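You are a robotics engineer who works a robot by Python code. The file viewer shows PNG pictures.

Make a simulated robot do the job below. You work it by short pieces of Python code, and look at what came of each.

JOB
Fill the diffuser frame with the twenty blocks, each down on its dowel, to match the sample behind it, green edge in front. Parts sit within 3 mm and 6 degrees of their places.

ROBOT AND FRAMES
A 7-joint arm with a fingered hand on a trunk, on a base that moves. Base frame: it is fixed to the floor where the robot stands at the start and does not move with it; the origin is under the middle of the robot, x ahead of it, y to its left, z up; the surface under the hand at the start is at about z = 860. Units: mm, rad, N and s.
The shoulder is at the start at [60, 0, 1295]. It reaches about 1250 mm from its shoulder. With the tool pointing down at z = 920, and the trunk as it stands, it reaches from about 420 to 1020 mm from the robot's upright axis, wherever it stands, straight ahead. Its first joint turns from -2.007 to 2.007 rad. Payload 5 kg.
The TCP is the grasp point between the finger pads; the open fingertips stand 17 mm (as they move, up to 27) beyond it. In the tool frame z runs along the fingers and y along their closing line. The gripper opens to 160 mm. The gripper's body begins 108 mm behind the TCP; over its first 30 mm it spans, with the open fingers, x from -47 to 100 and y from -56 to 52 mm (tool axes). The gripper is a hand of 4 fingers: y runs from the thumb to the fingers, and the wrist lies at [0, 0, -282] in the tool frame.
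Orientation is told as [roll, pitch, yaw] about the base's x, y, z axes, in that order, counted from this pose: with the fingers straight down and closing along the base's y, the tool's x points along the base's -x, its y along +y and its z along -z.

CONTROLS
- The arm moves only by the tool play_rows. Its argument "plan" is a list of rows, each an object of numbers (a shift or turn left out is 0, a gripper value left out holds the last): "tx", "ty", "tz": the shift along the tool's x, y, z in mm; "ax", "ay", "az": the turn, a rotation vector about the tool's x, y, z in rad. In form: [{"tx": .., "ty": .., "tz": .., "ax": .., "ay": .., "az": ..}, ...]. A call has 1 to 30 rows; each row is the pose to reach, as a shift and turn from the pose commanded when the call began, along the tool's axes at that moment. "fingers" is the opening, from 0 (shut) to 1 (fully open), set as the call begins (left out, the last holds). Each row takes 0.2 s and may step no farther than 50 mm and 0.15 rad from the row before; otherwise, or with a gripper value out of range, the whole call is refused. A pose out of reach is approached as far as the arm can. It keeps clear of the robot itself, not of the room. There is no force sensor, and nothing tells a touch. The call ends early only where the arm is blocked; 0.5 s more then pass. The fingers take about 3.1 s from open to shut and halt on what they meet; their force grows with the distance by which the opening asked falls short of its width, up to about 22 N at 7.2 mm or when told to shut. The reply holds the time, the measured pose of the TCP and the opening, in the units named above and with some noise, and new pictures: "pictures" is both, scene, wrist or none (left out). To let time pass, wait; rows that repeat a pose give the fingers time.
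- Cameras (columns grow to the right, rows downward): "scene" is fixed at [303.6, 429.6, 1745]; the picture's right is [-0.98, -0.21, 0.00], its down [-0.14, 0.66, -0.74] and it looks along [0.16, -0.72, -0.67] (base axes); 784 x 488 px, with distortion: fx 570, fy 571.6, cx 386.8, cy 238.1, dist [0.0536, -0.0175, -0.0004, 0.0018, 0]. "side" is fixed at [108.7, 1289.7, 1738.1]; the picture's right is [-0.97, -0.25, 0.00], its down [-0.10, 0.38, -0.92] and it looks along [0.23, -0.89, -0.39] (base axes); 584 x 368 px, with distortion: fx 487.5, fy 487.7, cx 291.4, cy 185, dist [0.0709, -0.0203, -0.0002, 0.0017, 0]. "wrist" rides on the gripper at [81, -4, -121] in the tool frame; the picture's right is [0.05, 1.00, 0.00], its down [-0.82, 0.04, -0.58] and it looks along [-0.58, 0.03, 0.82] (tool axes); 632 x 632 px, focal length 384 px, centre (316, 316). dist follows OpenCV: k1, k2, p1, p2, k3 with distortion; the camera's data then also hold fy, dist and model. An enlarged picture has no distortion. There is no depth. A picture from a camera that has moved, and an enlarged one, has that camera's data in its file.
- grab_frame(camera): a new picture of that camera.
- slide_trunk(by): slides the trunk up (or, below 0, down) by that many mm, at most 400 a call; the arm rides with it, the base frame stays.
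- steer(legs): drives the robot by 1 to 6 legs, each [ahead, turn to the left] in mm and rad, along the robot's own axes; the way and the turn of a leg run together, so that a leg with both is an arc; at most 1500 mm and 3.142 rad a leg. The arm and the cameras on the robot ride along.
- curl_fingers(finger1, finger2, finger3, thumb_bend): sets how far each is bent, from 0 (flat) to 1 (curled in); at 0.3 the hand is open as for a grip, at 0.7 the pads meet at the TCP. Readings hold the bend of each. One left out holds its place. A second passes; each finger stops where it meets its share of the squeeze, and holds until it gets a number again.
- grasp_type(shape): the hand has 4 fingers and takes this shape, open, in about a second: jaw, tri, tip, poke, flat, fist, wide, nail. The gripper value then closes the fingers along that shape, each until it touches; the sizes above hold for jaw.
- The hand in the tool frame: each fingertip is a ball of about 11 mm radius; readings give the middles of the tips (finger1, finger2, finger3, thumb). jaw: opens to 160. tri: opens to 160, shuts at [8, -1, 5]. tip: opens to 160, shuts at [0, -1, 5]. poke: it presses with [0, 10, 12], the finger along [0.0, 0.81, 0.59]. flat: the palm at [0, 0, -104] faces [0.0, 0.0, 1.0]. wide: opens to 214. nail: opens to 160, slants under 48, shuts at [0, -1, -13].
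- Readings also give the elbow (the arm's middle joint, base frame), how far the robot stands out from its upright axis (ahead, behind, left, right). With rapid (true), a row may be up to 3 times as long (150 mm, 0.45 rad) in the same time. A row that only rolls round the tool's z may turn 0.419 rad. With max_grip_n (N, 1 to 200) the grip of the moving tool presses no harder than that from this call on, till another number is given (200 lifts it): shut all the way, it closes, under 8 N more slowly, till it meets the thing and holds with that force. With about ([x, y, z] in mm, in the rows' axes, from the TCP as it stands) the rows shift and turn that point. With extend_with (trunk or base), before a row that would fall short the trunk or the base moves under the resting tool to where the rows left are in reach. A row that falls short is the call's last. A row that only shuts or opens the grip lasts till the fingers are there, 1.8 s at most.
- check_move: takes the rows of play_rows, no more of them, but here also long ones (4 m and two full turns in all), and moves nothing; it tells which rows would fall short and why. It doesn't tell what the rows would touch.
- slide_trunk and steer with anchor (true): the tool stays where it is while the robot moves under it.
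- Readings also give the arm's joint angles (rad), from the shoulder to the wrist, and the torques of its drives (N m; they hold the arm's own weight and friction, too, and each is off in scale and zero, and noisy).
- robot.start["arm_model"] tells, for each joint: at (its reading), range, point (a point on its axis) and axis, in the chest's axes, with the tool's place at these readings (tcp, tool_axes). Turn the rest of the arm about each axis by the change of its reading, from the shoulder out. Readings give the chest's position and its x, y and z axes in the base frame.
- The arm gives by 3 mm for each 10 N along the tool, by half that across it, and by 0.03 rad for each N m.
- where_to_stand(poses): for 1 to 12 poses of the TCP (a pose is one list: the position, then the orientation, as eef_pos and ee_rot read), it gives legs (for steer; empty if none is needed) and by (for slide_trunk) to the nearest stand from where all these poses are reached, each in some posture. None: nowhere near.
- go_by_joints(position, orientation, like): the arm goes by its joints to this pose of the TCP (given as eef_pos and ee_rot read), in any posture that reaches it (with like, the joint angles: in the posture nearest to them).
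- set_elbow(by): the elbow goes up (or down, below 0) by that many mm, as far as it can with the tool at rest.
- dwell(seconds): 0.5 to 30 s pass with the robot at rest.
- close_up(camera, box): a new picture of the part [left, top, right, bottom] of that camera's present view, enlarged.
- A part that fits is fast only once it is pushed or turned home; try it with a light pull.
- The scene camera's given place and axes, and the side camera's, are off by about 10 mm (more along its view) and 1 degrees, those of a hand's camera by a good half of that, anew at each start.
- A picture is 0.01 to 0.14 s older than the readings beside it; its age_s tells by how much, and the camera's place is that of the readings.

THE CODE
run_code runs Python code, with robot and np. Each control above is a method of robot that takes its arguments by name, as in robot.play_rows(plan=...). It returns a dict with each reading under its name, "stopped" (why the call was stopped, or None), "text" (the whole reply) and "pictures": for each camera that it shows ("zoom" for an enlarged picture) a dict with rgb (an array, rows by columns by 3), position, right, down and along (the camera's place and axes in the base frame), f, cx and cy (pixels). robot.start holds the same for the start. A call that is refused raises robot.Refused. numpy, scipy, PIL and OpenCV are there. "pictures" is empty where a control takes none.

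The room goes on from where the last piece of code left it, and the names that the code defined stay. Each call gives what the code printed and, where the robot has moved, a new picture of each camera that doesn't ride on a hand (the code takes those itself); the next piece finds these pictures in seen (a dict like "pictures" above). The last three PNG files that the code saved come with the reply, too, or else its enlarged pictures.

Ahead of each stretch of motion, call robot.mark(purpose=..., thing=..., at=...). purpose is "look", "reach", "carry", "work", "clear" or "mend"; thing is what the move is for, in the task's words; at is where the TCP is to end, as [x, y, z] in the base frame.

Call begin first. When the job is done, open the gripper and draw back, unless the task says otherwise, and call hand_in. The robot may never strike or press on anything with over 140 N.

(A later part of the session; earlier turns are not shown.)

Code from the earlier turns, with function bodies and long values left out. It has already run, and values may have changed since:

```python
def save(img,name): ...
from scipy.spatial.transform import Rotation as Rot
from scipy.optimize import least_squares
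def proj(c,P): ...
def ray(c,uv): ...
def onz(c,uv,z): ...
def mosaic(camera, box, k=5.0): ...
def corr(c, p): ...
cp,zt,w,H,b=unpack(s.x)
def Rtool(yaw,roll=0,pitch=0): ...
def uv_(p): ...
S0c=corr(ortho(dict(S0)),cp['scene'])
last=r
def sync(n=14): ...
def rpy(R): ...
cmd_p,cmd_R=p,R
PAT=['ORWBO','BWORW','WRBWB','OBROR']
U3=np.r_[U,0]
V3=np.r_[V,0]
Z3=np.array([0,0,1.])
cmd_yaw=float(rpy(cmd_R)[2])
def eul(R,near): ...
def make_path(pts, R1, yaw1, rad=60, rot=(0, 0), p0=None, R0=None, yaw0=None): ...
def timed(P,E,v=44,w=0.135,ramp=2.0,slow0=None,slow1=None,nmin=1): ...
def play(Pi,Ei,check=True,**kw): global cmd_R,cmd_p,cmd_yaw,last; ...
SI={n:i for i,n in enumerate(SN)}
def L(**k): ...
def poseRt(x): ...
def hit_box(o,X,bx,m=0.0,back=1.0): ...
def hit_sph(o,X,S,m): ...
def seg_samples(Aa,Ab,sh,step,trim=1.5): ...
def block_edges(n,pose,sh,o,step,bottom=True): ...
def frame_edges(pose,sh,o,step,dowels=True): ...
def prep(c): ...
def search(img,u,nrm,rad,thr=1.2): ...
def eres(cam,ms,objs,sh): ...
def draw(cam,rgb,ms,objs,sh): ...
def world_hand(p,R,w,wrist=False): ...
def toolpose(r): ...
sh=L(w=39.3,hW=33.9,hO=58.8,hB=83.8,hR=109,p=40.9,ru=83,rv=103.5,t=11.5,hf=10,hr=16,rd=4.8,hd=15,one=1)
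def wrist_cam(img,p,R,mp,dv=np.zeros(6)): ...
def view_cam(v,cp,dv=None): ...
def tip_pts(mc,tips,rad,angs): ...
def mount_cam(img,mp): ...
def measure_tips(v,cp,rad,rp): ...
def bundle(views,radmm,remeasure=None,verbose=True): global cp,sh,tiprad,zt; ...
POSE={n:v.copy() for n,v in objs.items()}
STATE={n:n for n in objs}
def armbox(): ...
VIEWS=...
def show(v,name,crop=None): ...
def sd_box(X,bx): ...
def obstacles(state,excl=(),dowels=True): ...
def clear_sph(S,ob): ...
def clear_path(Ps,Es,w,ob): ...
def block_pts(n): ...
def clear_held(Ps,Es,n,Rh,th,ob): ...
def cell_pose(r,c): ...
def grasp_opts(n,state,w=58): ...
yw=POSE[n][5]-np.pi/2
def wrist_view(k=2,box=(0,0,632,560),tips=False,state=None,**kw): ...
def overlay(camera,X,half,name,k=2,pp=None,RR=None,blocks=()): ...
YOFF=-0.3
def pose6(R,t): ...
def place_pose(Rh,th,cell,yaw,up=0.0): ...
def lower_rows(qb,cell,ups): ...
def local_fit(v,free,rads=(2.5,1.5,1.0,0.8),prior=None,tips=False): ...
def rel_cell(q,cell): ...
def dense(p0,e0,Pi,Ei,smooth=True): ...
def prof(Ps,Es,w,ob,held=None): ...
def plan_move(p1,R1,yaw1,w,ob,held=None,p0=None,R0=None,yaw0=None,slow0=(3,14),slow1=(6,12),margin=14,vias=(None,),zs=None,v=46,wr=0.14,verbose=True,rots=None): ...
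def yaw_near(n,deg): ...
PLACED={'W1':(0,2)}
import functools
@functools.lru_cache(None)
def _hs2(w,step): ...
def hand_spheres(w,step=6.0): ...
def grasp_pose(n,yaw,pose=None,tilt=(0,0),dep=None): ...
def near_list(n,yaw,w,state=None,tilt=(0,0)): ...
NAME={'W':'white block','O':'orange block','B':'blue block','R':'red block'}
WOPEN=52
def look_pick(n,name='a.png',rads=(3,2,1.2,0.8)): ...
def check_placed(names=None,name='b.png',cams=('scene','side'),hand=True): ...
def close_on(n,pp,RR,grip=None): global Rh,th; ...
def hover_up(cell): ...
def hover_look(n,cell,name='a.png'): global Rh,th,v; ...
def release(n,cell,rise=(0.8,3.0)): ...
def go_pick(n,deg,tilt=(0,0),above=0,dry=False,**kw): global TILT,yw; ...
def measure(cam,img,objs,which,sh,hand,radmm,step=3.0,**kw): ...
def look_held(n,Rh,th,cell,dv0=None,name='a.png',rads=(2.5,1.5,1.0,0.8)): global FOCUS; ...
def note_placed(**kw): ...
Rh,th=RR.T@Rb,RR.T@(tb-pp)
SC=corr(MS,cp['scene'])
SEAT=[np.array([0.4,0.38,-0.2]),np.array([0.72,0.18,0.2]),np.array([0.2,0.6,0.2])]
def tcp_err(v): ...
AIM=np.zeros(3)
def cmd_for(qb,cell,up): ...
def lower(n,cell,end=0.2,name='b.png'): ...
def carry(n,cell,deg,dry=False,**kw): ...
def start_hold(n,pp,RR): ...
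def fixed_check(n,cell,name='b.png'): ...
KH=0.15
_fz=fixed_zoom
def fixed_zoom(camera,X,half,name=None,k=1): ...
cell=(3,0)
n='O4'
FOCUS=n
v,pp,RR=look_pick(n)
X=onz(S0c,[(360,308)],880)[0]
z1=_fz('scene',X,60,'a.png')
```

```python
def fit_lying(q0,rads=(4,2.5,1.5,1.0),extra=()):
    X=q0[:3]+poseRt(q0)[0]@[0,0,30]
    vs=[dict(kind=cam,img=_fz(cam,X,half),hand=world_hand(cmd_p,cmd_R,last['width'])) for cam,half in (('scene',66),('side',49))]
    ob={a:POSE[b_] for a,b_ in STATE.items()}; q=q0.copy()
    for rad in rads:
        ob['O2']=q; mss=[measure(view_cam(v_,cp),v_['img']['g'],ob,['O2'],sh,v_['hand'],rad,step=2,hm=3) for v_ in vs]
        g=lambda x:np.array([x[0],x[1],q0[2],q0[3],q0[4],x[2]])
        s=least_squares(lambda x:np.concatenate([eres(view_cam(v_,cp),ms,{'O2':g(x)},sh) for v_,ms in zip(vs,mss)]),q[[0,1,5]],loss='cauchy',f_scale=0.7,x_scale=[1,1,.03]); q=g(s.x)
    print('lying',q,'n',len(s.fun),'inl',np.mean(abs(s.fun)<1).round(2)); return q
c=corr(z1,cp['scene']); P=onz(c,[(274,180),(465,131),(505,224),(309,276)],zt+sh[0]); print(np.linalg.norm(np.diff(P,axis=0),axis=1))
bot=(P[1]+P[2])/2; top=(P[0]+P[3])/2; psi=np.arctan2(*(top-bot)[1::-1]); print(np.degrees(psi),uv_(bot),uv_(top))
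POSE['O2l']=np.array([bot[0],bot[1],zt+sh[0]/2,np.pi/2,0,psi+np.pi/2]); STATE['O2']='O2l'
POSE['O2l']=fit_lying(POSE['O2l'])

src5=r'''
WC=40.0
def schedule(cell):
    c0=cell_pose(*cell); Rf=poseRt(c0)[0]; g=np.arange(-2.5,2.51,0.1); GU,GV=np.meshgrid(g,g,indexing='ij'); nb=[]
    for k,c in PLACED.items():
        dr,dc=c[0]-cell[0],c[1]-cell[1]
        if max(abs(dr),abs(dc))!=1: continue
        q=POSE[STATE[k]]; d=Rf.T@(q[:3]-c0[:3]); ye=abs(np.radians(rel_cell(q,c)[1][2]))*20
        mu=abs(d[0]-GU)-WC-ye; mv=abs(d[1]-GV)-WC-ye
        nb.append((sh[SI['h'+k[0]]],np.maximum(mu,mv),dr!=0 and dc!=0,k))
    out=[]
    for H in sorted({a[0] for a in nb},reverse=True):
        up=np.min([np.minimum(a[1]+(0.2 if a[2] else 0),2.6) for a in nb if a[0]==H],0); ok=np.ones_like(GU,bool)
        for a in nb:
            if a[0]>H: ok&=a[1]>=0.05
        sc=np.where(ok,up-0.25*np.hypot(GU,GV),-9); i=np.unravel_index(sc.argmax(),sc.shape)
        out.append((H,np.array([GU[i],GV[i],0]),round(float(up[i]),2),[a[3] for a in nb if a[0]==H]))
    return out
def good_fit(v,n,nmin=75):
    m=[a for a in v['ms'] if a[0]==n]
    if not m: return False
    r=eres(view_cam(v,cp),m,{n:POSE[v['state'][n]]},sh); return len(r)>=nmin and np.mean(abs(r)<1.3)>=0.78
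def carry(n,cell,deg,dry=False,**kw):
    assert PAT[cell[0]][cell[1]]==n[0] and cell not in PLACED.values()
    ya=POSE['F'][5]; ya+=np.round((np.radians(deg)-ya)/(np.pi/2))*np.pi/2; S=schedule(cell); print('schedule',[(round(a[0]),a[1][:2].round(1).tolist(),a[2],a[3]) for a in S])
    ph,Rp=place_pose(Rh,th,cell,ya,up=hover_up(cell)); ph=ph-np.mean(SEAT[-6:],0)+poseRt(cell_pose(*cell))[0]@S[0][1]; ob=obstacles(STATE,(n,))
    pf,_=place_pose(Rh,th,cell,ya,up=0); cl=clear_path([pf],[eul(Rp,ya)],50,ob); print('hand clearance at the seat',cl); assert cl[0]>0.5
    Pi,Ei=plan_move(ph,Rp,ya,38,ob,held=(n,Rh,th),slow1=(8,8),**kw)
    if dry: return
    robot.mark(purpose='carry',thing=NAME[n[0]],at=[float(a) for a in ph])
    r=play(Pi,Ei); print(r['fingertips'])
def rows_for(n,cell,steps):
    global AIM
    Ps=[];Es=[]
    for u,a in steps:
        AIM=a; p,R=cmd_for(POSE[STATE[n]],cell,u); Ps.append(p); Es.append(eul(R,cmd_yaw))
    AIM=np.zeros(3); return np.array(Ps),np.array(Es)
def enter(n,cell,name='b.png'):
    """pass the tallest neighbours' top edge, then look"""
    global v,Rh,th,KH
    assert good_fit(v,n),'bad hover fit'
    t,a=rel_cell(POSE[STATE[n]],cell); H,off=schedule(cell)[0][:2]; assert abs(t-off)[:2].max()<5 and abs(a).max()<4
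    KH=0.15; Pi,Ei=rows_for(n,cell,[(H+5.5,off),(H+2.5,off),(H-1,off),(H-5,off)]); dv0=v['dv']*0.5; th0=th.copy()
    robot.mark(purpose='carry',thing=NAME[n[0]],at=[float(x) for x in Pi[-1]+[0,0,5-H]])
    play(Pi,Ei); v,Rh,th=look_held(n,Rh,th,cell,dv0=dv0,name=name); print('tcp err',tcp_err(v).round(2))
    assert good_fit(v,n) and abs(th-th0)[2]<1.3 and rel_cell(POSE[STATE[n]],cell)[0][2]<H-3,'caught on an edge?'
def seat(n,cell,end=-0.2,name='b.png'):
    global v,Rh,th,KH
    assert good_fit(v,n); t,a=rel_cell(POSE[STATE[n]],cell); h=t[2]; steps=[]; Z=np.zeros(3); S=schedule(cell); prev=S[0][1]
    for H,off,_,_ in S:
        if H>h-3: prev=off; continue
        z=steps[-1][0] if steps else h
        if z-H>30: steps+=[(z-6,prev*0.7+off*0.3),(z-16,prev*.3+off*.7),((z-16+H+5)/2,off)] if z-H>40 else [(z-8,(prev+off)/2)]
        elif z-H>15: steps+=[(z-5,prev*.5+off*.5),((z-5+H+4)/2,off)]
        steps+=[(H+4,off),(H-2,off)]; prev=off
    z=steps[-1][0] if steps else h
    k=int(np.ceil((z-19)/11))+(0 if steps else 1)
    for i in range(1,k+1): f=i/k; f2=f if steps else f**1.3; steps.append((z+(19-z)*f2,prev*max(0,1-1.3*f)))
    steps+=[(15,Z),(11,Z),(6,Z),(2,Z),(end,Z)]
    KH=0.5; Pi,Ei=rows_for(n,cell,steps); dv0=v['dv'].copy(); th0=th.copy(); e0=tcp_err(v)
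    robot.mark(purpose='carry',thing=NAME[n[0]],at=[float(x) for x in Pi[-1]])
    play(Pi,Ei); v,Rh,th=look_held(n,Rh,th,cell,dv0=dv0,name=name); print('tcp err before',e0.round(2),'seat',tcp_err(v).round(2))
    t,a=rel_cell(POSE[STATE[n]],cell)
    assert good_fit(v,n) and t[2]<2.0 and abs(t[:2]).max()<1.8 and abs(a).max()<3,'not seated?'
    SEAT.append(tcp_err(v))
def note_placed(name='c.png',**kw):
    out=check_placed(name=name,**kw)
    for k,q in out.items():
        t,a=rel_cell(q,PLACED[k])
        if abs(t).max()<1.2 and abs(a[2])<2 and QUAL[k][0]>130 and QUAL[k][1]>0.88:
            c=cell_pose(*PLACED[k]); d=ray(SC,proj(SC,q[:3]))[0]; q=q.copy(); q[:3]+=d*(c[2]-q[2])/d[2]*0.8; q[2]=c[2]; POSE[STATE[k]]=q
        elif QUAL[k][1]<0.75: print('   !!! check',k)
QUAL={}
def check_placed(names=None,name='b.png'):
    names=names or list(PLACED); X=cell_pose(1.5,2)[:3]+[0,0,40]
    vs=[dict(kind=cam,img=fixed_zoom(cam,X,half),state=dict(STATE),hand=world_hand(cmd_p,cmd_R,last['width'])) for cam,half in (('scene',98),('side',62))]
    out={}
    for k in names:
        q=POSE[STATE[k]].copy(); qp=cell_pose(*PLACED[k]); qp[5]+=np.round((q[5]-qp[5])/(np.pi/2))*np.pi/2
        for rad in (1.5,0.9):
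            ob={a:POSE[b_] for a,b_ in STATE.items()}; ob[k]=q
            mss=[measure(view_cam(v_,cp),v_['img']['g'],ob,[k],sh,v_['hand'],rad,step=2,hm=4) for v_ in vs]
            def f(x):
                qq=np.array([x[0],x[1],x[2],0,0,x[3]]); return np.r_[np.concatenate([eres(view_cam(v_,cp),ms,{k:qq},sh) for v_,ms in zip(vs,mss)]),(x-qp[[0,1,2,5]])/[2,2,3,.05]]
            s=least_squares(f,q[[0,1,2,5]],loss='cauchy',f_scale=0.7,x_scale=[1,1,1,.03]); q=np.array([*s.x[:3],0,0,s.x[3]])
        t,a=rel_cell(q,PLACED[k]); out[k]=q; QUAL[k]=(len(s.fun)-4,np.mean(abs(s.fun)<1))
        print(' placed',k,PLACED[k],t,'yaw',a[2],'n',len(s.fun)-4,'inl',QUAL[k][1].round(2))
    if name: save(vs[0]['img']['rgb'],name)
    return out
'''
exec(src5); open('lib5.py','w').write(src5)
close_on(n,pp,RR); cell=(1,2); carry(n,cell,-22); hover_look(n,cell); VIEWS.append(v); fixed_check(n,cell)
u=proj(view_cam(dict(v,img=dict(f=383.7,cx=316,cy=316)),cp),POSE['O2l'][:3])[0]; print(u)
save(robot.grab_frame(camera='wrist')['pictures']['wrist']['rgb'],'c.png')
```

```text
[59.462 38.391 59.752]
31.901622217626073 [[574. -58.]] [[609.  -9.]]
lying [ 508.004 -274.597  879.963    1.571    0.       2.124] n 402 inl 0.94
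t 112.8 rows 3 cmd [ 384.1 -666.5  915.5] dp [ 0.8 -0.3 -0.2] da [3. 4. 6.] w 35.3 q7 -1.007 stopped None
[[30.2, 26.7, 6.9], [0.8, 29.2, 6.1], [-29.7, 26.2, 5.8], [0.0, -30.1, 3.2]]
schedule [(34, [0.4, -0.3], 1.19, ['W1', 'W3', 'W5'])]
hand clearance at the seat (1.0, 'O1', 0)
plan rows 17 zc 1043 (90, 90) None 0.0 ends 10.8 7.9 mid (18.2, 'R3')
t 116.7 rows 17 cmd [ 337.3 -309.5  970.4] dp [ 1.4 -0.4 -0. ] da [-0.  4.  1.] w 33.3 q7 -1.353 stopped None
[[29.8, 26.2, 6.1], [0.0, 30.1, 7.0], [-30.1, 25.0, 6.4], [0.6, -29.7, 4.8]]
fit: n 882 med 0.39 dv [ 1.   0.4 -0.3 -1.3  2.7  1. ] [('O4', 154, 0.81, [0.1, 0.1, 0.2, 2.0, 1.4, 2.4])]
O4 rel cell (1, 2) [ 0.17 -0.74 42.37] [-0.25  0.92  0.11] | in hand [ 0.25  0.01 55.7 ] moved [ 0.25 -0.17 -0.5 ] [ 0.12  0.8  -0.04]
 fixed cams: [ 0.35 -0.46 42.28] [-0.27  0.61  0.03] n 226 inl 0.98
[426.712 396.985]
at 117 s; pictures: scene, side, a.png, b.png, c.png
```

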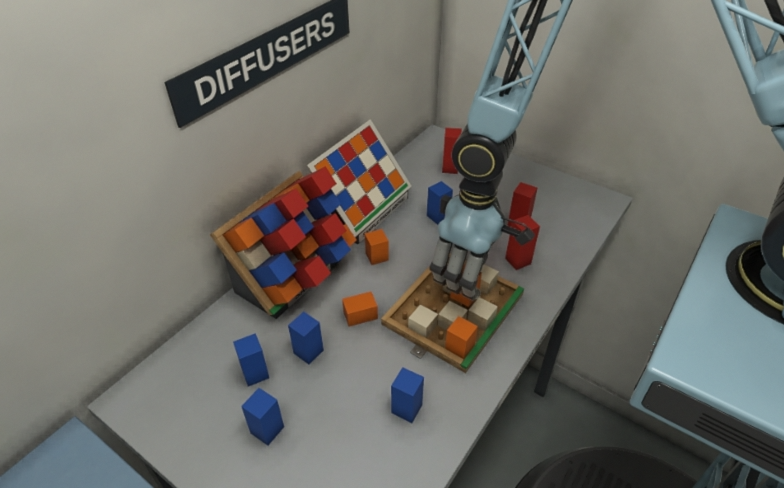

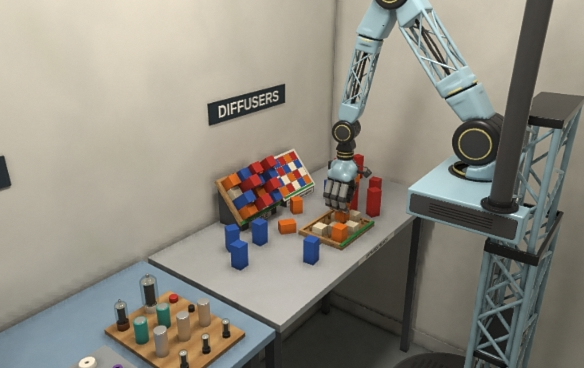

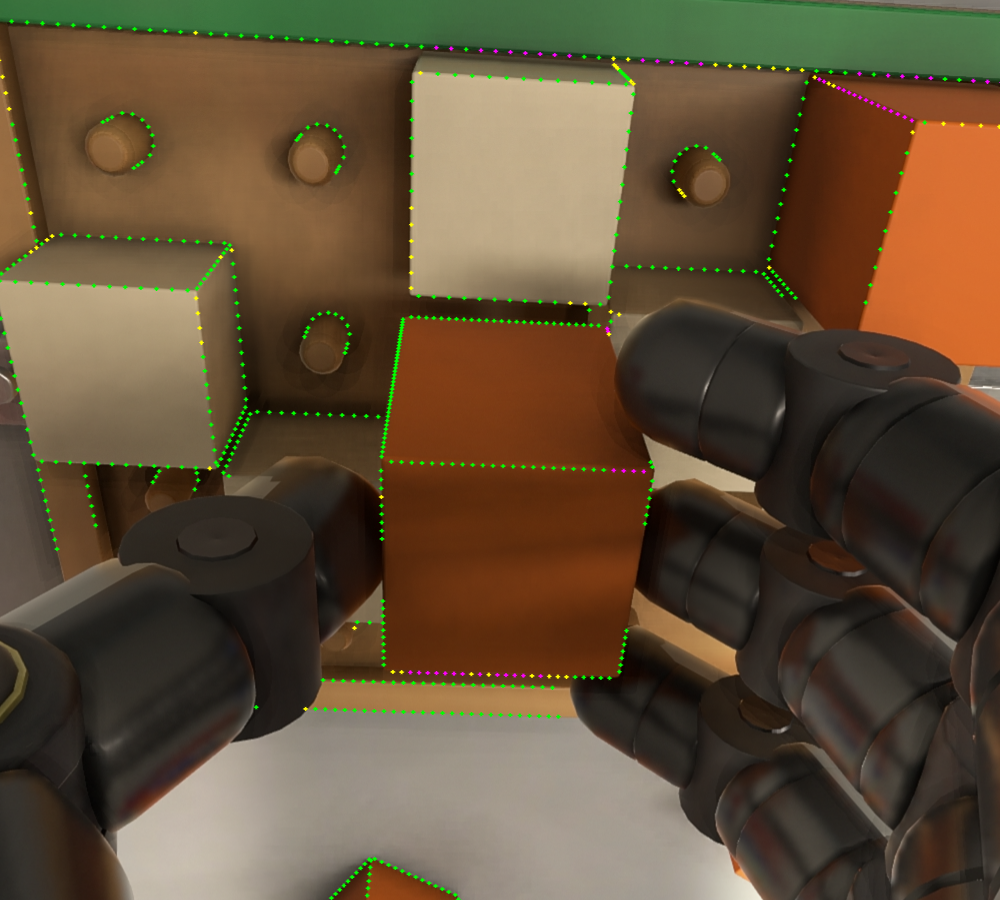

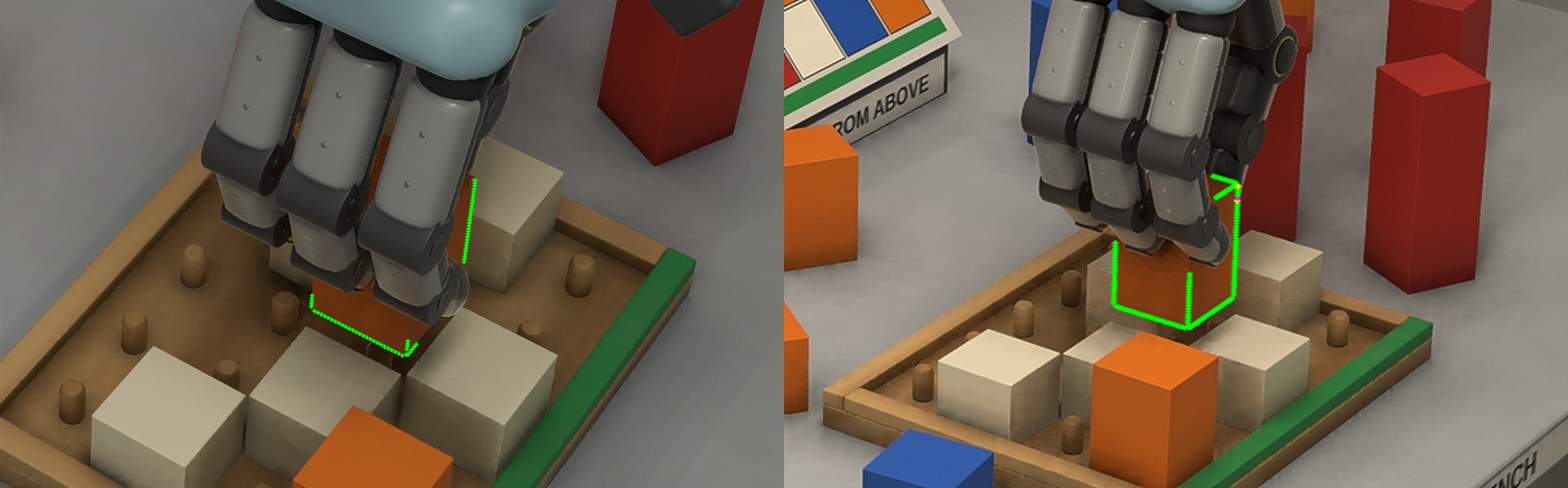

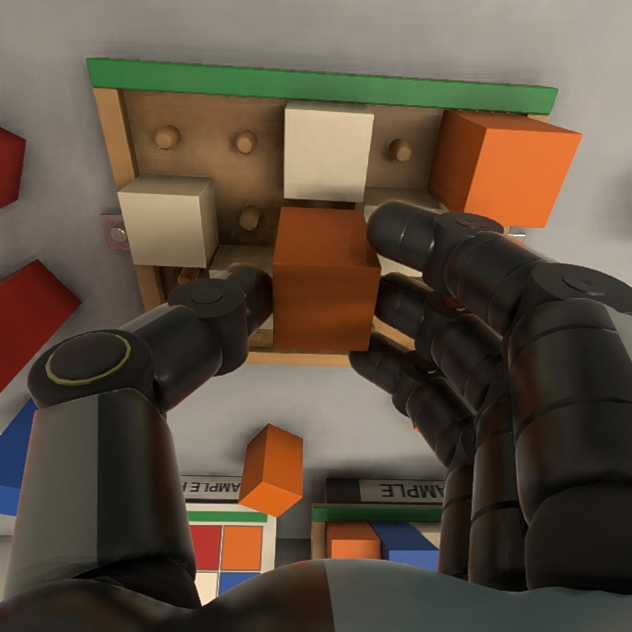

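```python
def release(n,cell,rise=(0.8,3.0),w=47):
    e0=eul(cmd_R,cmd_yaw); Pi=np.array([cmd_p+[0,0,z] for z in rise])
    robot.mark(purpose='clear',thing=NAME[n[0]],at=[float(a) for a in Pi[-1]])
    play(Pi,np.array([e0]*len(Pi)),fingers=w/160)
    POSE[n+'f']=cell_pose(*cell); STATE[n]=n+'f'; PLACED[n]=cell
def go_pick(n,deg,tilt=(0,0),above=0,dry=False,**kw):
    global yw,TILT,FOCUS
    FOCUS=n; yw=yaw_near(n,deg); TILT=tilt; p,R=grasp_pose(n,yw,tilt=tilt); p=p+[0,0,above]-np.array([.3,.3,.3])
    Pi,Ei=plan_move(p,R,yw,WOPEN,obstacles(STATE),slow0=(2,18),**kw)
    if dry: return
    robot.mark(purpose='reach',thing=NAME[n[0]],at=[float(a) for a in p])
    return play(Pi,Ei,fingers=WOPEN/160)
enter(n,cell,'a.png'); seat(n,cell,name='b.png'); fixed_check(n,cell,'c.png');
```

```text
t 118.0 rows 4 cmd [ 336.8 -309.2  957. ] dp [-0.7  0.2  0.1] da [-2. -0.  4.] w 33.5 q7 -1.346 stopped None
fit: n 779 med 0.42 dv [-0.2  0.8 -0.3 -2.9 -0.2  2.6] [('O4', 130, 0.92, [0.3, 0.2, 0.2, 2.3, 3.5, 2.6])]
O4 rel cell (1, 2) [-1.22 -0.51 29.25] [0.25 0.84 0.06] | in hand [ 1.53  0.22 55.44] moved [ 1.28  0.21 -0.26] [-0.33  0.96  0.07]
tcp err [-0.18  0.2  -0.28]
t 119.8 rows 7 cmd [ 337.2 -308.8  927.3] dp [0.6 0.8 0.2] da [2. 3. 5.] w 33.6 q7 -1.332 stopped None
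fit: n 692 med 0.4 dv [0.8 0.4 0.3 0.9 1.9 2.6] [('O4', 114, 0.96, [0.3, 0.3, 0.2, 4.6, 3.2, 2.7])]
O4 rel cell (1, 2) [-1.33  0.35  0.7 ] [0.22 1.5  0.16] | in hand [ 2.87  0.04 54.83] moved [ 1.35 -0.18 -0.61] [-0.14  1.35 -0.07]
tcp err before [-0.18  0.2  -0.28] seat [0.44 0.62 0.31]
 fixed cams: [-0.35  0.88  0.65] [-0.09  0.46  0.23] n 46 inl 0.96
at 120 s; pictures: scene, side, a.png, b.png, c.png
```

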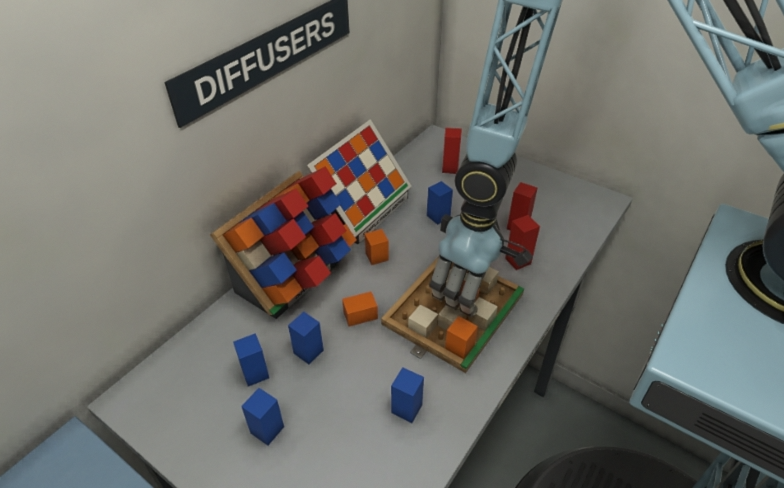

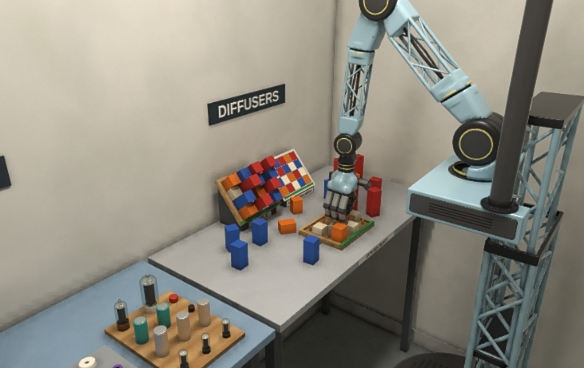

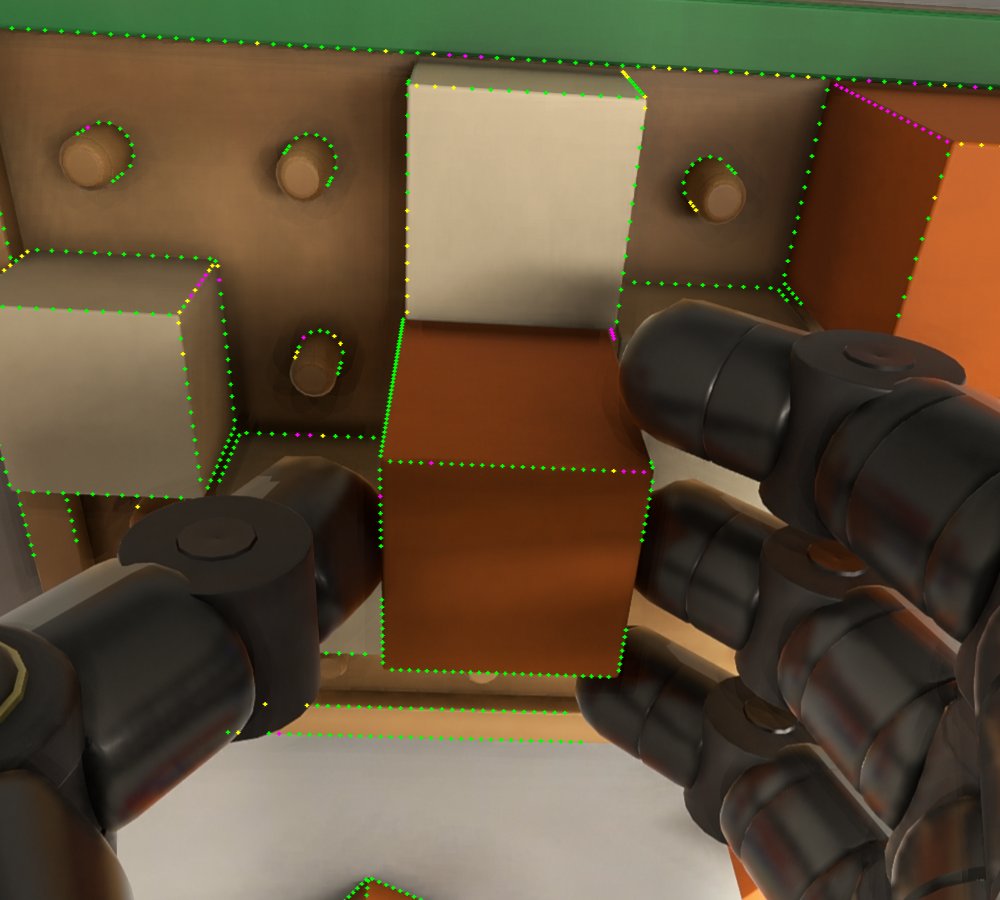

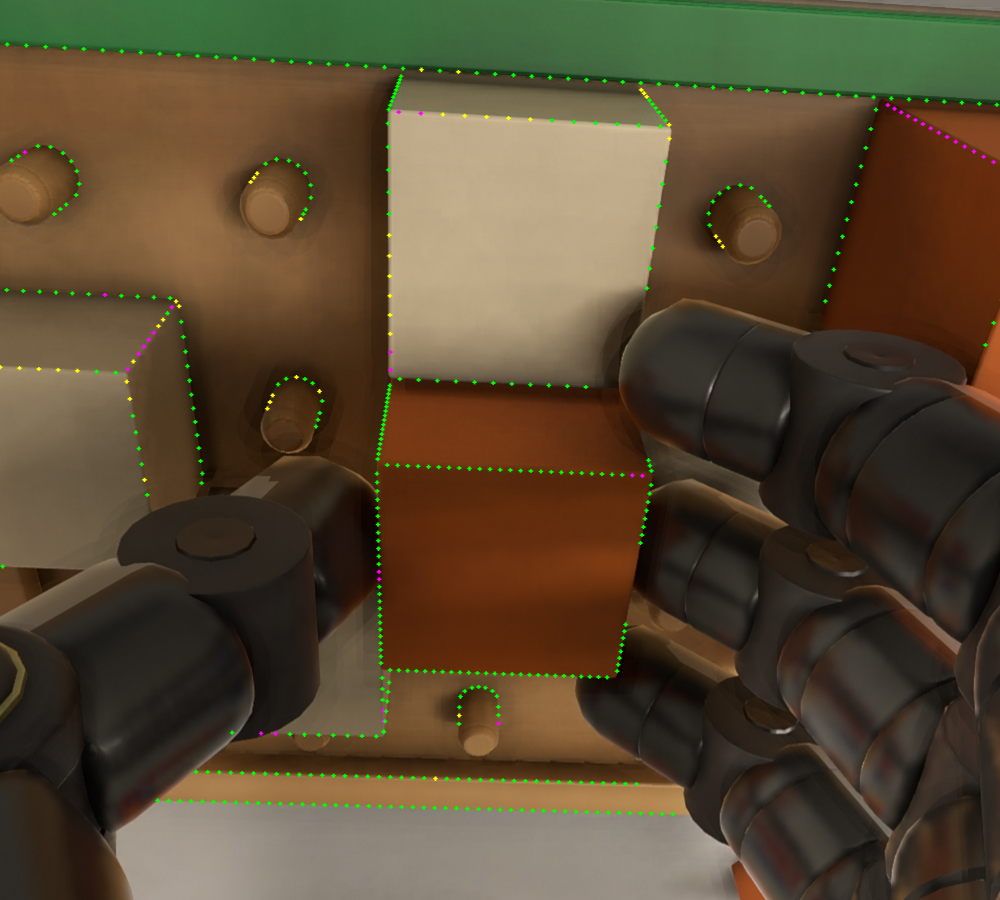

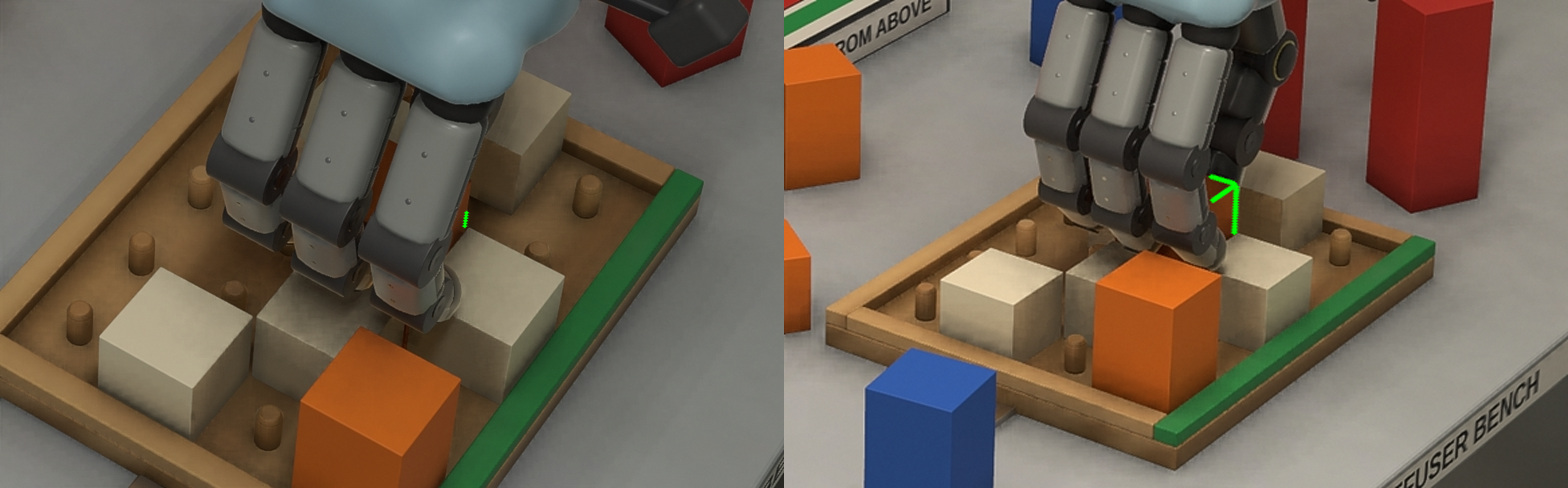

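```python
release(n,cell); note_placed()
q=POSE['O2l']; Rl,tl=poseRt(q); ax=Rl[:,2]; psi=np.arctan2(ax[1],ax[0]); print(np.degrees(psi))
def lying_grasp(s,z,lean,roll,yaw=None,q=None):
    q=POSE['O2l'] if q is None else q; Rl,tl=poseRt(q); ax=Rl[:,2]; yaw=np.arctan2(ax[1],ax[0]) if yaw is None else yaw
    R=Rtool(yaw)@Rot.from_rotvec([0,-np.radians(lean),0]).as_matrix()@Rot.from_rotvec([np.radians(roll),0,0]).as_matrix()
    c=tl+ax*s; c[2]=zt+z; return c-R@[0,YOFF,5],R
ob=obstacles(STATE,('O2',)); ob['table']=(np.eye(3),np.array([0,0,zt-500.]),np.array([3000,3000,500.]))
def near_pose(p,R,S0_,ob,along=np.arange(0,120,10),k=3,dirv=None):
    out={}
    for d in along:
        S=S0_.copy(); S[:,:3]=S[:,:3]@R.T+p+(-R[:,2] if dirv is None else dirv)*d
        for kk,bx in ob.items():
            dd=(sd_box(S[:,:3],bx)-S[:,3]).min()
            if dd<out.get(kk,(1e9,))[0]: out[kk]=(round(float(dd),1),int(d))
    return sorted(out.items(),key=lambda a:a[1])[:k]
S52=hand_spheres(52)[0]
for s_,z_ in ((30,33),(35,33),(50,24)):
    for lean in (0,10,20,30):
        for roll in (0,8):
            p,R=lying_grasp(s_,z_,lean,roll); print(s_,z_,lean,roll,near_pose(p,R,S52,ob))
```

```text
t 121.3 rows 2 cmd [ 337.2 -308.8  930.3] dp [-0.3  0.8  0.2] da [2. 3. 5.] w 48.4 q7 -1.332 stopped None
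 placed W1 (0, 2) [-0.07  0.13 -0.03] yaw 0.27 n 174 inl 0.96
 placed W3 (1, 1) [ 0.23  0.33 -0.01] yaw 0.39 n 91 inl 0.98
 placed W4 (1, 4) [-0.05 -0.37 -0.11] yaw -0.27 n 172 inl 0.95
 placed W5 (2, 3) [0. 0. 0.] yaw 0.0 n 0 inl 1.0
 placed W2 (2, 0) [-0.25 -0.3   0.02] yaw 0.21 n 271 inl 0.96
 placed O1 (0, 0) [-0.18 -0.35  0.1 ] yaw 0.27 n 287 inl 1.0
 placed O4 (1, 2) [0.06 0.56 0.54] yaw 0.44 n 46 inl 1.0
31.69018363956138
30 33 0 0 [('sample3', (-6.1, 10)), ('sample8', (-1.3, 50)), ('rim2', (-0.7, 0))]
30 33 0 8 [('rim2', (-4.6, 0)), ('sample3', (-0.3, 0)), ('rim3', (3.8, 0))]
30 33 10 0 [('rim2', (-4.6, 0)), ('sample3', (-0.7, 10)), ('rim3', (4.0, 0))]
30 33 10 8 [('rim2', (-6.2, 0)), ('rim3', (1.2, 0)), ('sample3', (5.7, 0))]
30 33 20 0 [('rim2', (-5.6, 0)), ('rim3', (1.2, 0)), ('sample3', (4.4, 0))]
30 33 20 8 [('rim2', (-4.7, 0)), ('rim3', (-0.3, 0)), ('table', (2.1, 0))]
30 33 30 0 [('rim2', (-4.3, 0)), ('rim3', (-0.9, 0)), ('table', (1.5, 0))]
30 33 30 8 [('rim2', (-5.7, 10)), ('table', (-2.6, 0)), ('rim3', (-0.4, 10))]
35 33 0 0 [('sample3', (-8.5, 10)), ('sample8', (-3.1, 50)), ('rim2', (-0.6, 0))]
35 33 0 8 [('sample3', (-2.5, 0)), ('rim2', (-1.6, 0)), ('sample8', (6.9, 40))]
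35 33 10 0 [('sample3', (-2.9, 10)), ('rim2', (-0.6, 0)), ('sample8', (6.2, 50))]
35 33 10 8 [('rim2', (-1.6, 0)), ('sample3', (2.8, 0)), ('rim3', (5.4, 0))]
35 33 20 0 [('rim2', (-1.0, 0)), ('sample3', (2.4, 0)), ('rim3', (5.2, 0))]
35 33 20 8 [('rim2', (-0.1, 10)), ('table', (2.1, 0)), ('rim3', (4.5, 0))]
35 33 30 0 [('rim2', (-1.3, 10)), ('table', (1.5, 0)), ('rim3', (3.4, 0))]
35 33 30 8 [('table', (-2.6, 0)), ('rim2', (-1.1, 10)), ('rim3', (3.5, 10))]
50 24 0 0 [('sample3', (-16.0, 20)), ('sample8', (-11.4, 60)), ('sample1', (-6.0, 0))]
50 24 0 8 [('sample3', (-9.2, 0)), ('sample8', (2.2, 50)), ('sample1', (4.7, 0))]
50 24 10 0 [('sample3', (-9.4, 20)), ('sample8', (-1.3, 60)), ('table', (3.2, 0))]
50 24 10 8 [('sample3', (-3.6, 0)), ('table', (-1.4, 0)), ('sample8', (11.4, 50))]
50 24 20 0 [('sample3', (-3.2, 20)), ('table', (-2.5, 0)), ('rim2', (10.1, 10))]
50 24 20 8 [('table', (-6.9, 0)), ('sample3', (2.3, 0)), ('rim2', (10.2, 20))]
50 24 30 0 [('table', (-7.5, 0)), ('sample3', (2.5, 20)), ('rim2', (7.1, 20))]
50 24 30 8 [('table', (-11.6, 0)), ('rim2', (7.5, 30)), ('sample3', (10.0, 0))]
at 121 s; pictures: scene, side, c.png
```

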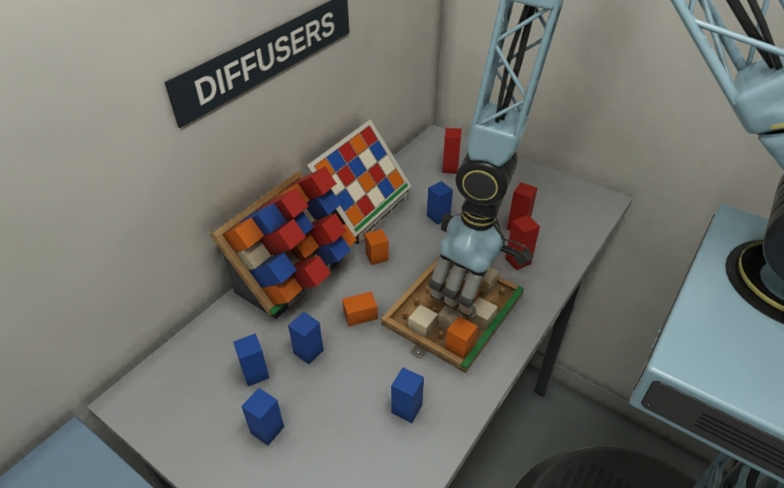

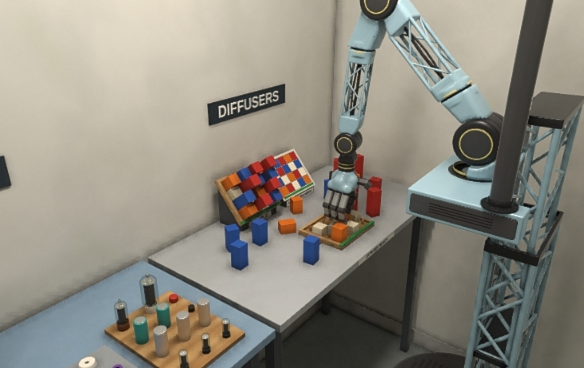

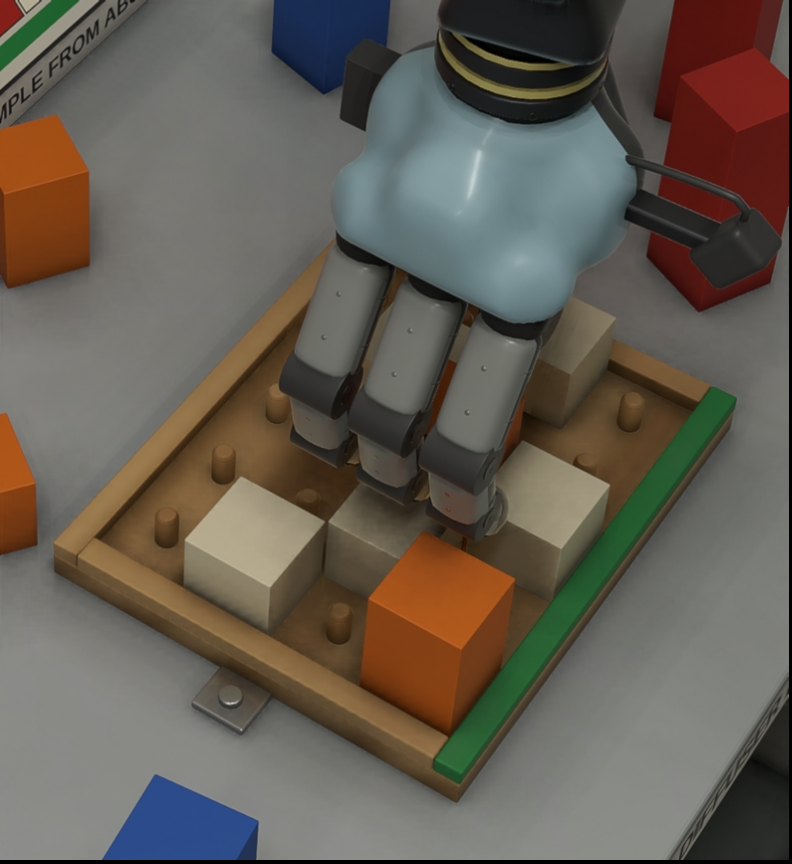

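```python
pA=490*U3-55*V3+1000*Z3; _,RA=lying_grasp(46,24,26,2)
ob=obstacles(STATE)
P,E=make_path([cmd_p+[0,0,60],pA],RA,psi,rad=45,rot=(30,0)); Pi,Ei=timed(P,E,slow0=(2,18))
Ps,Es=dense(cmd_p,eul(cmd_R,cmd_yaw),Pi,Ei); print(len(Pi),[d for d in prof(Ps[::3],Es[::3],47,ob)])
Sw=hand_spheres(160)[0]; Sw=np.r_[Sw,[[x,124,z,14] for x in (-30,30) for z in (-30,-10,6)]]; print(near_pose(pA,RA,Sw,ob,along=[0]))
```

```text
11 [(1.3, 'O4'), (1.4, 'O4'), (11.3, 'O4'), (27.7, 'O4'), (36.8, 'O1'), (36.9, 'O1'), (35.6, 'O1'), (35.8, 'O1'), (38.1, 'O1'), (42.5, 'O1'), (47.8, 'O1'), (50.9, 'O1')]
[('O1', (41.9, 0)), ('B4', (48.2, 0)), ('W2', (78.0, 0))]
at 121 s; pictures: none, as the robot has not moved
```

```python
robot.mark(purpose='mend',thing='fallen orange block',at=[float(a) for a in pA])
play(Pi,Ei,fingers=0.36)
r=robot.grasp_type(shape='tip'); last=r; print(r['text'])
p_,R_,T1,e=sync(8); print(p_-cmd_p,rpy(R_)-rpy(cmd_R),T1)
_fz('side',cmd_p+[0,0,50],75,'b.png',1.6); _fz('scene',cmd_p+[0,0,40],130,'c.png')
save(robot.grab_frame(camera='wrist')['pictures']['wrist']['rgb'],'a.png'); note_placed(name=None)
```

```text
t 124.0 rows 11 cmd [ 430.8 -239.8 1000. ] dp [ 0.5 -0.2  0.9] da [-0.  3. -0.] w 58.0 q7 -1.744 stopped None
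t: 124.9
eef_pos: [430.8, -240.1, 1000.7]
ee_rot: [-0.031, -0.453, 0.551]
width: 160.0
shape: tip
bend: [0.05, 0.3, 0.04, 0.31]
fingertips: [[30.2, 121.3, -11.6], [0.0, 90.0, 6.9], [-30.0, 121.2, -11.9], [-0.2, -90.4, 5.5]]
joint angles: [0.241, 0.578, 0.368, 2.429, -0.698, -0.197, -1.744]
joint torques: [0.87, -37.58, 1.3, -0.87, 0.05, -1.16, -0.58]
elbow: [182.4, -345.0, 1691.4]
trunk travel left (down, up): [-651.0, 339.0]
robot x, y, heading: [-132.2, -155.8, -0.376]
stands out: [648.0, 310.0, 350.0, 350.0]
chest position: [-131.1, -158.0, 1295.9]
chest axes: [[0.9292, -0.3695, -0.0001], [0.3695, 0.9292, -0.0001], [0.0001, 0.0, 1.0]]
[-0.188  0.056  0.104] [-0. -0.  0.] [[ 29.952 120.768 -11.082]
 [ -0.026  90.092   6.952]
 [-30.085 120.992 -11.987]
 [  0.124 -89.96    5.058]]
 placed W1 (0, 2) [-0.01  0.25  0.08] yaw 0.19 n 230 inl 0.98
 placed W3 (1, 1) [0.11 0.41 0.22] yaw 0.45 n 74 inl 0.96
 placed W4 (1, 4) [-0.08 -0.34 -0.04] yaw 0.07 n 247 inl 0.98
 placed W5 (2, 3) [ 0.   -0.06  0.23] yaw 0.11 n 3 inl 1.0
 placed W2 (2, 0) [-0.96  0.7   0.77] yaw 0.14 n 140 inl 0.86
 placed O1 (0, 0) [-0.17 -0.39  0.06] yaw 0.3 n 269 inl 0.99
 placed O4 (1, 2) [ 0.37 -0.18 -0.16] yaw 0.56 n 171 inl 0.95
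at 125 s; pictures: scene, side, b.png, c.png, a.png
```

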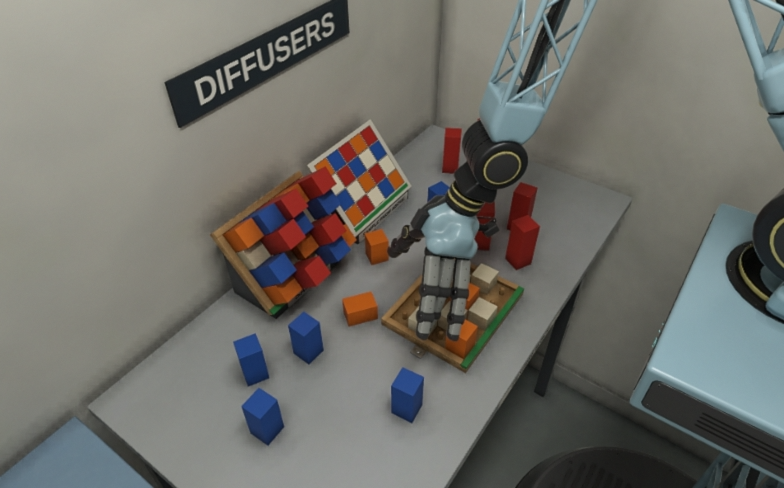

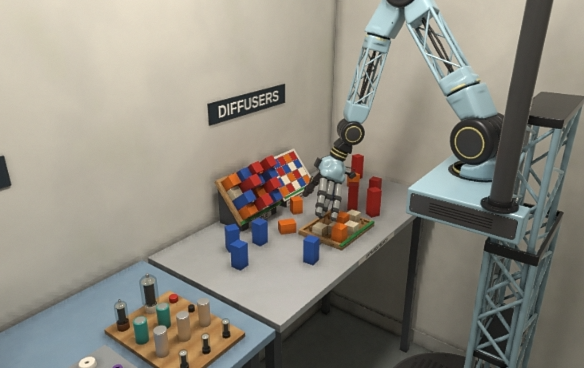

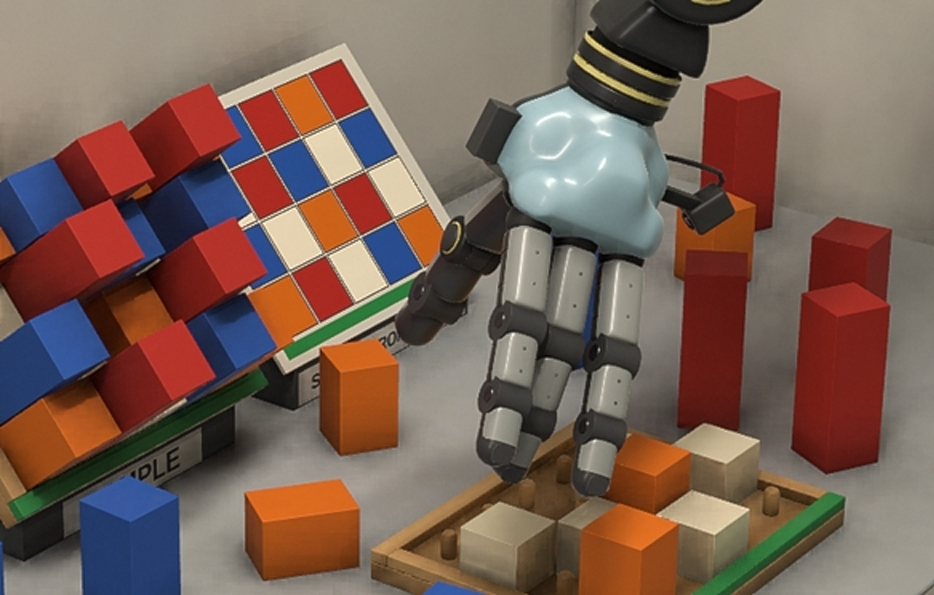

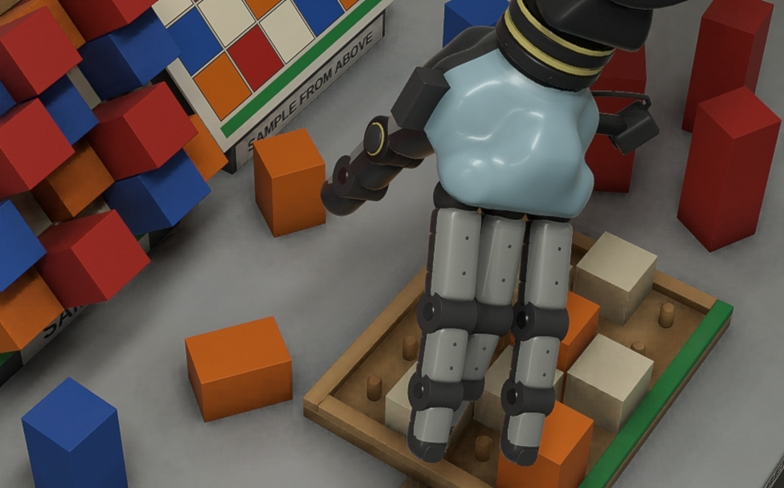

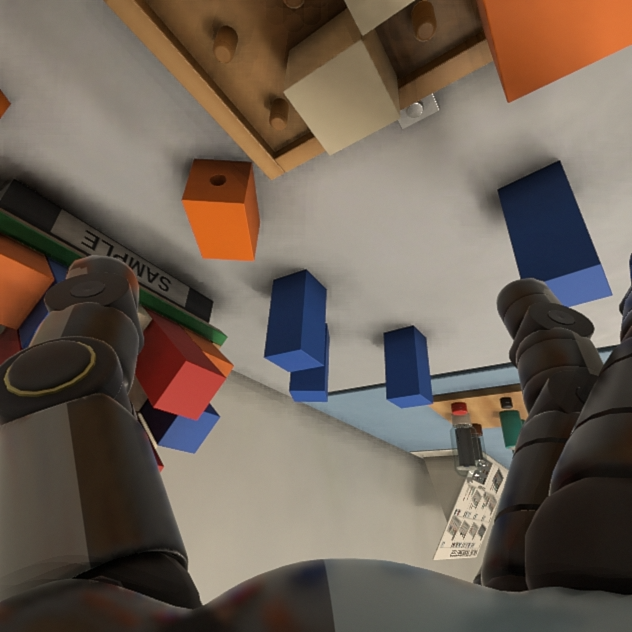

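```python
SHAPE='tip'
@functools.lru_cache(None)
def _hs3(w,step):
    S,nf=_hs2(w,step); d=(w-61)/2
    fing=(S[:,1]>15)&(S[:,2]>-107)&(abs(S[:,0])>16); isf=np.arange(len(S))<nf
    ex=[]
    for x in (-30,30):
        pts=[(38,-106),(85,-74),(112,-40),(121,-12)]
        for a,b_ in zip(pts,pts[1:]):
            for t in np.linspace(0,1,8): ex.append([x,a[0]+(b_[0]-a[0])*t,a[1]+(b_[1]-a[1])*t,15.5 if b_[0]<120 else 15.5-3.5*t])
    for x in (-9,9):
        for y,z,rr in ((59+d*.75,-14,11),(67+d*.35,-55,12)):
            for a in np.arange(0,6.28,.785): ex.append([x,y+(rr-4)*np.cos(a),z+(rr-4)*np.sin(a),4.5])
    A_=np.r_[S[isf&~fing],ex]
    return np.r_[A_,S[~isf&~fing]],len(A_)
def hand_spheres(w,step=6.0):
    S,nf=(_hs3 if SHAPE=='tip' else _hs2)(round(float(w),0),step); return S.copy(),nf
ob=obstacles(STATE,('O2',)); ob['table']=(np.eye(3),np.array([0,0,zt-500.]),np.array([3000,3000,500.]))
S52=hand_spheres(52)[0]; res_=[]
for s_ in (38,42,46,50):
  for z_ in (22,25,28):
    for lean in (20,26,32,38):
        for roll in (0,3,6):
            p,R=lying_grasp(s_,z_,lean,roll); nl=near_pose(p,R,S52,ob,along=(0,10,25,50,80),k=4)
            res_.append((min(v_[0]+(3 if k=='table' else 0) for k,v_ in nl),s_,z_,lean,roll,nl))
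for s_ in (38,42,46,50):
    for a in sorted([a for a in res_ if a[1]==s_],key=lambda a:-a[0])[:4]: print(a)
```

```text
(13.9, 38, 28, 38, 0, [('table', (10.9, 0)), ('W2', (15.0, 0)), ('sample3', (16.1, 10)), ('rim2', (26.6, 10))])
(12.1, 38, 28, 32, 3, [('table', (9.1, 0)), ('sample3', (12.6, 10)), ('W2', (22.8, 0)), ('sample4', (28.1, 0))])
(11.1, 38, 25, 32, 0, [('table', (8.5, 0)), ('sample3', (11.1, 10)), ('W2', (20.5, 0)), ('sample4', (23.9, 0))])
(10.9, 38, 25, 38, 0, [('table', (7.9, 0)), ('W2', (12.6, 0)), ('sample3', (17.6, 10)), ('rim2', (24.7, 25))])
(13.1, 42, 28, 38, 0, [('table', (10.9, 0)), ('sample3', (13.1, 10)), ('W2', (16.7, 0)), ('sample4', (24.8, 0))])
(10.9, 42, 25, 38, 0, [('table', (7.9, 0)), ('W2', (14.0, 0)), ('sample3', (14.9, 10)), ('sample4', (25.1, 0))])
(10.1, 42, 28, 32, 3, [('table', (9.1, 0)), ('sample3', (10.1, 10)), ('W2', (24.6, 0)), ('sample4', (26.1, 0))])
(9.1, 42, 25, 32, 3, [('table', (6.1, 0)), ('sample3', (10.9, 10)), ('W2', (22.1, 0)), ('sample4', (25.8, 0))])
(10.9, 46, 25, 38, 0, [('table', (7.9, 0)), ('sample3', (12.6, 10)), ('W2', (15.9, 0)), ('sample4', (23.0, 0))])
(10.5, 46, 28, 38, 0, [('sample3', (10.5, 10)), ('table', (10.9, 0)), ('W2', (18.4, 0)), ('sample4', (22.7, 0))])
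(8.9, 46, 28, 38, 3, [('table', (5.9, 0)), ('sample3', (12.8, 10)), ('W2', (18.2, 0)), ('sample4', (26.8, 0))])
(8.7, 46, 25, 32, 3, [('table', (6.1, 0)), ('sample3', (8.7, 10)), ('sample4', (24.2, 0)), ('W2', (24.3, 0))])
(10.9, 50, 25, 38, 0, [('table', (7.9, 0)), ('sample3', (10.9, 10)), ('W2', (18.1, 0)), ('sample4', (21.2, 0))])
(8.9, 50, 28, 38, 3, [('table', (5.9, 0)), ('sample3', (10.5, 10)), ('W2', (20.3, 0)), ('sample4', (24.9, 0))])
(8.6, 50, 28, 38, 0, [('sample3', (8.6, 10)), ('table', (10.9, 0)), ('W2', (20.4, 0)), ('sample4', (20.9, 0))])
(7.9, 50, 22, 38, 0, [('table', (4.9, 0)), ('sample3', (11.8, 25)), ('W2', (15.8, 0)), ('sample4', (21.9, 0))])
at 125 s; pictures: none, as the robot has not moved
```

```python
GS,GZ,GL=48,23,36
p,R=lying_grasp(GS,GZ,GL,0)
P,E=make_path([p-R[:,2]*85,p],R,psi,rad=45,rot=(0,40)); Pi,Ei=timed(P,E,v=17,slow1=(8,8))
ob=obstacles(STATE); ob['table']=(np.eye(3),np.array([0,0,zt-500.]),np.array([3000,3000,500.]))
cl=[prof([a],[e],max(54,160-45*0.2*max(i-1,0)),ob)[0] for i,(a,e) in enumerate(zip(Pi,Ei))]; print(len(Pi),cl)
assert min(c[0] for c in cl)>4
robot.mark(purpose='mend',thing='fallen orange block',at=[float(a) for a in p])
r=play(Pi,Ei,fingers=54/160); print(r['fingertips'],r['joint angles'])
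n='O2'; FOCUS=n; v=wrist_view(); q0=POSE['O2l'].copy()
pp,RR=local_fit(v,[],(3,2,1.2,0.8)) if False else local_fit(v,[n],(3,2,1.2,0.8),prior=[1,1,.01,1e-4,1e-4,.02])
print(POSE['O2l']-q0); p2,R2=lying_grasp(GS,GZ,GL,0); print('off',(p2-pp)@RR); show(v,'a.png')
_fz('side',cmd_p+[0,0,40],60,'b.png',1.6); _fz('scene',cmd_p+[0,0,30],100,'c.png');
```

```text
14 [(62.5, 'O1'), (57.4, 'O1'), (50.7, 'O1'), (44.7, 'O1'), (35.4, 'sample3'), (25.0, 'sample3'), (17.1, 'sample3'), (10.6, 'sample3'), (12.7, 'sample3'), (10.3, 'sample3'), (8.1, 'sample3'), (10.5, 'sample3'), (7.9, 'table'), (6.0, 'O2')]
t 128.1 rows 14 cmd [ 546.2 -250.7  887.2] dp [ 0.8  1.2 -0.9] da [-1. -3.  4.] w 54.8 q7 -1.822 stopped None
[[29.7, 120.3, -10.7], [0.2, 38.1, 6.9], [-30.4, 125.2, -15.4], [0.6, -40.0, 4.2]] [0.246, 0.951, 0.346, 2.138, -0.763, -0.361, -1.822]
fit: n 279 med 0.15 dv [-0.7  0.6 -0.3 -1.1 -1.1  0.3] [('O2', 130, 0.95, [0.1, 0.1, 0.0, 0.1, 0.1, 1.9])]
[-0.487 -0.652 -0.001  0.    -0.     0.001]
off [ 0.304 -0.914 -0.538]
at 128 s; pictures: scene, side, a.png, b.png, c.png
```

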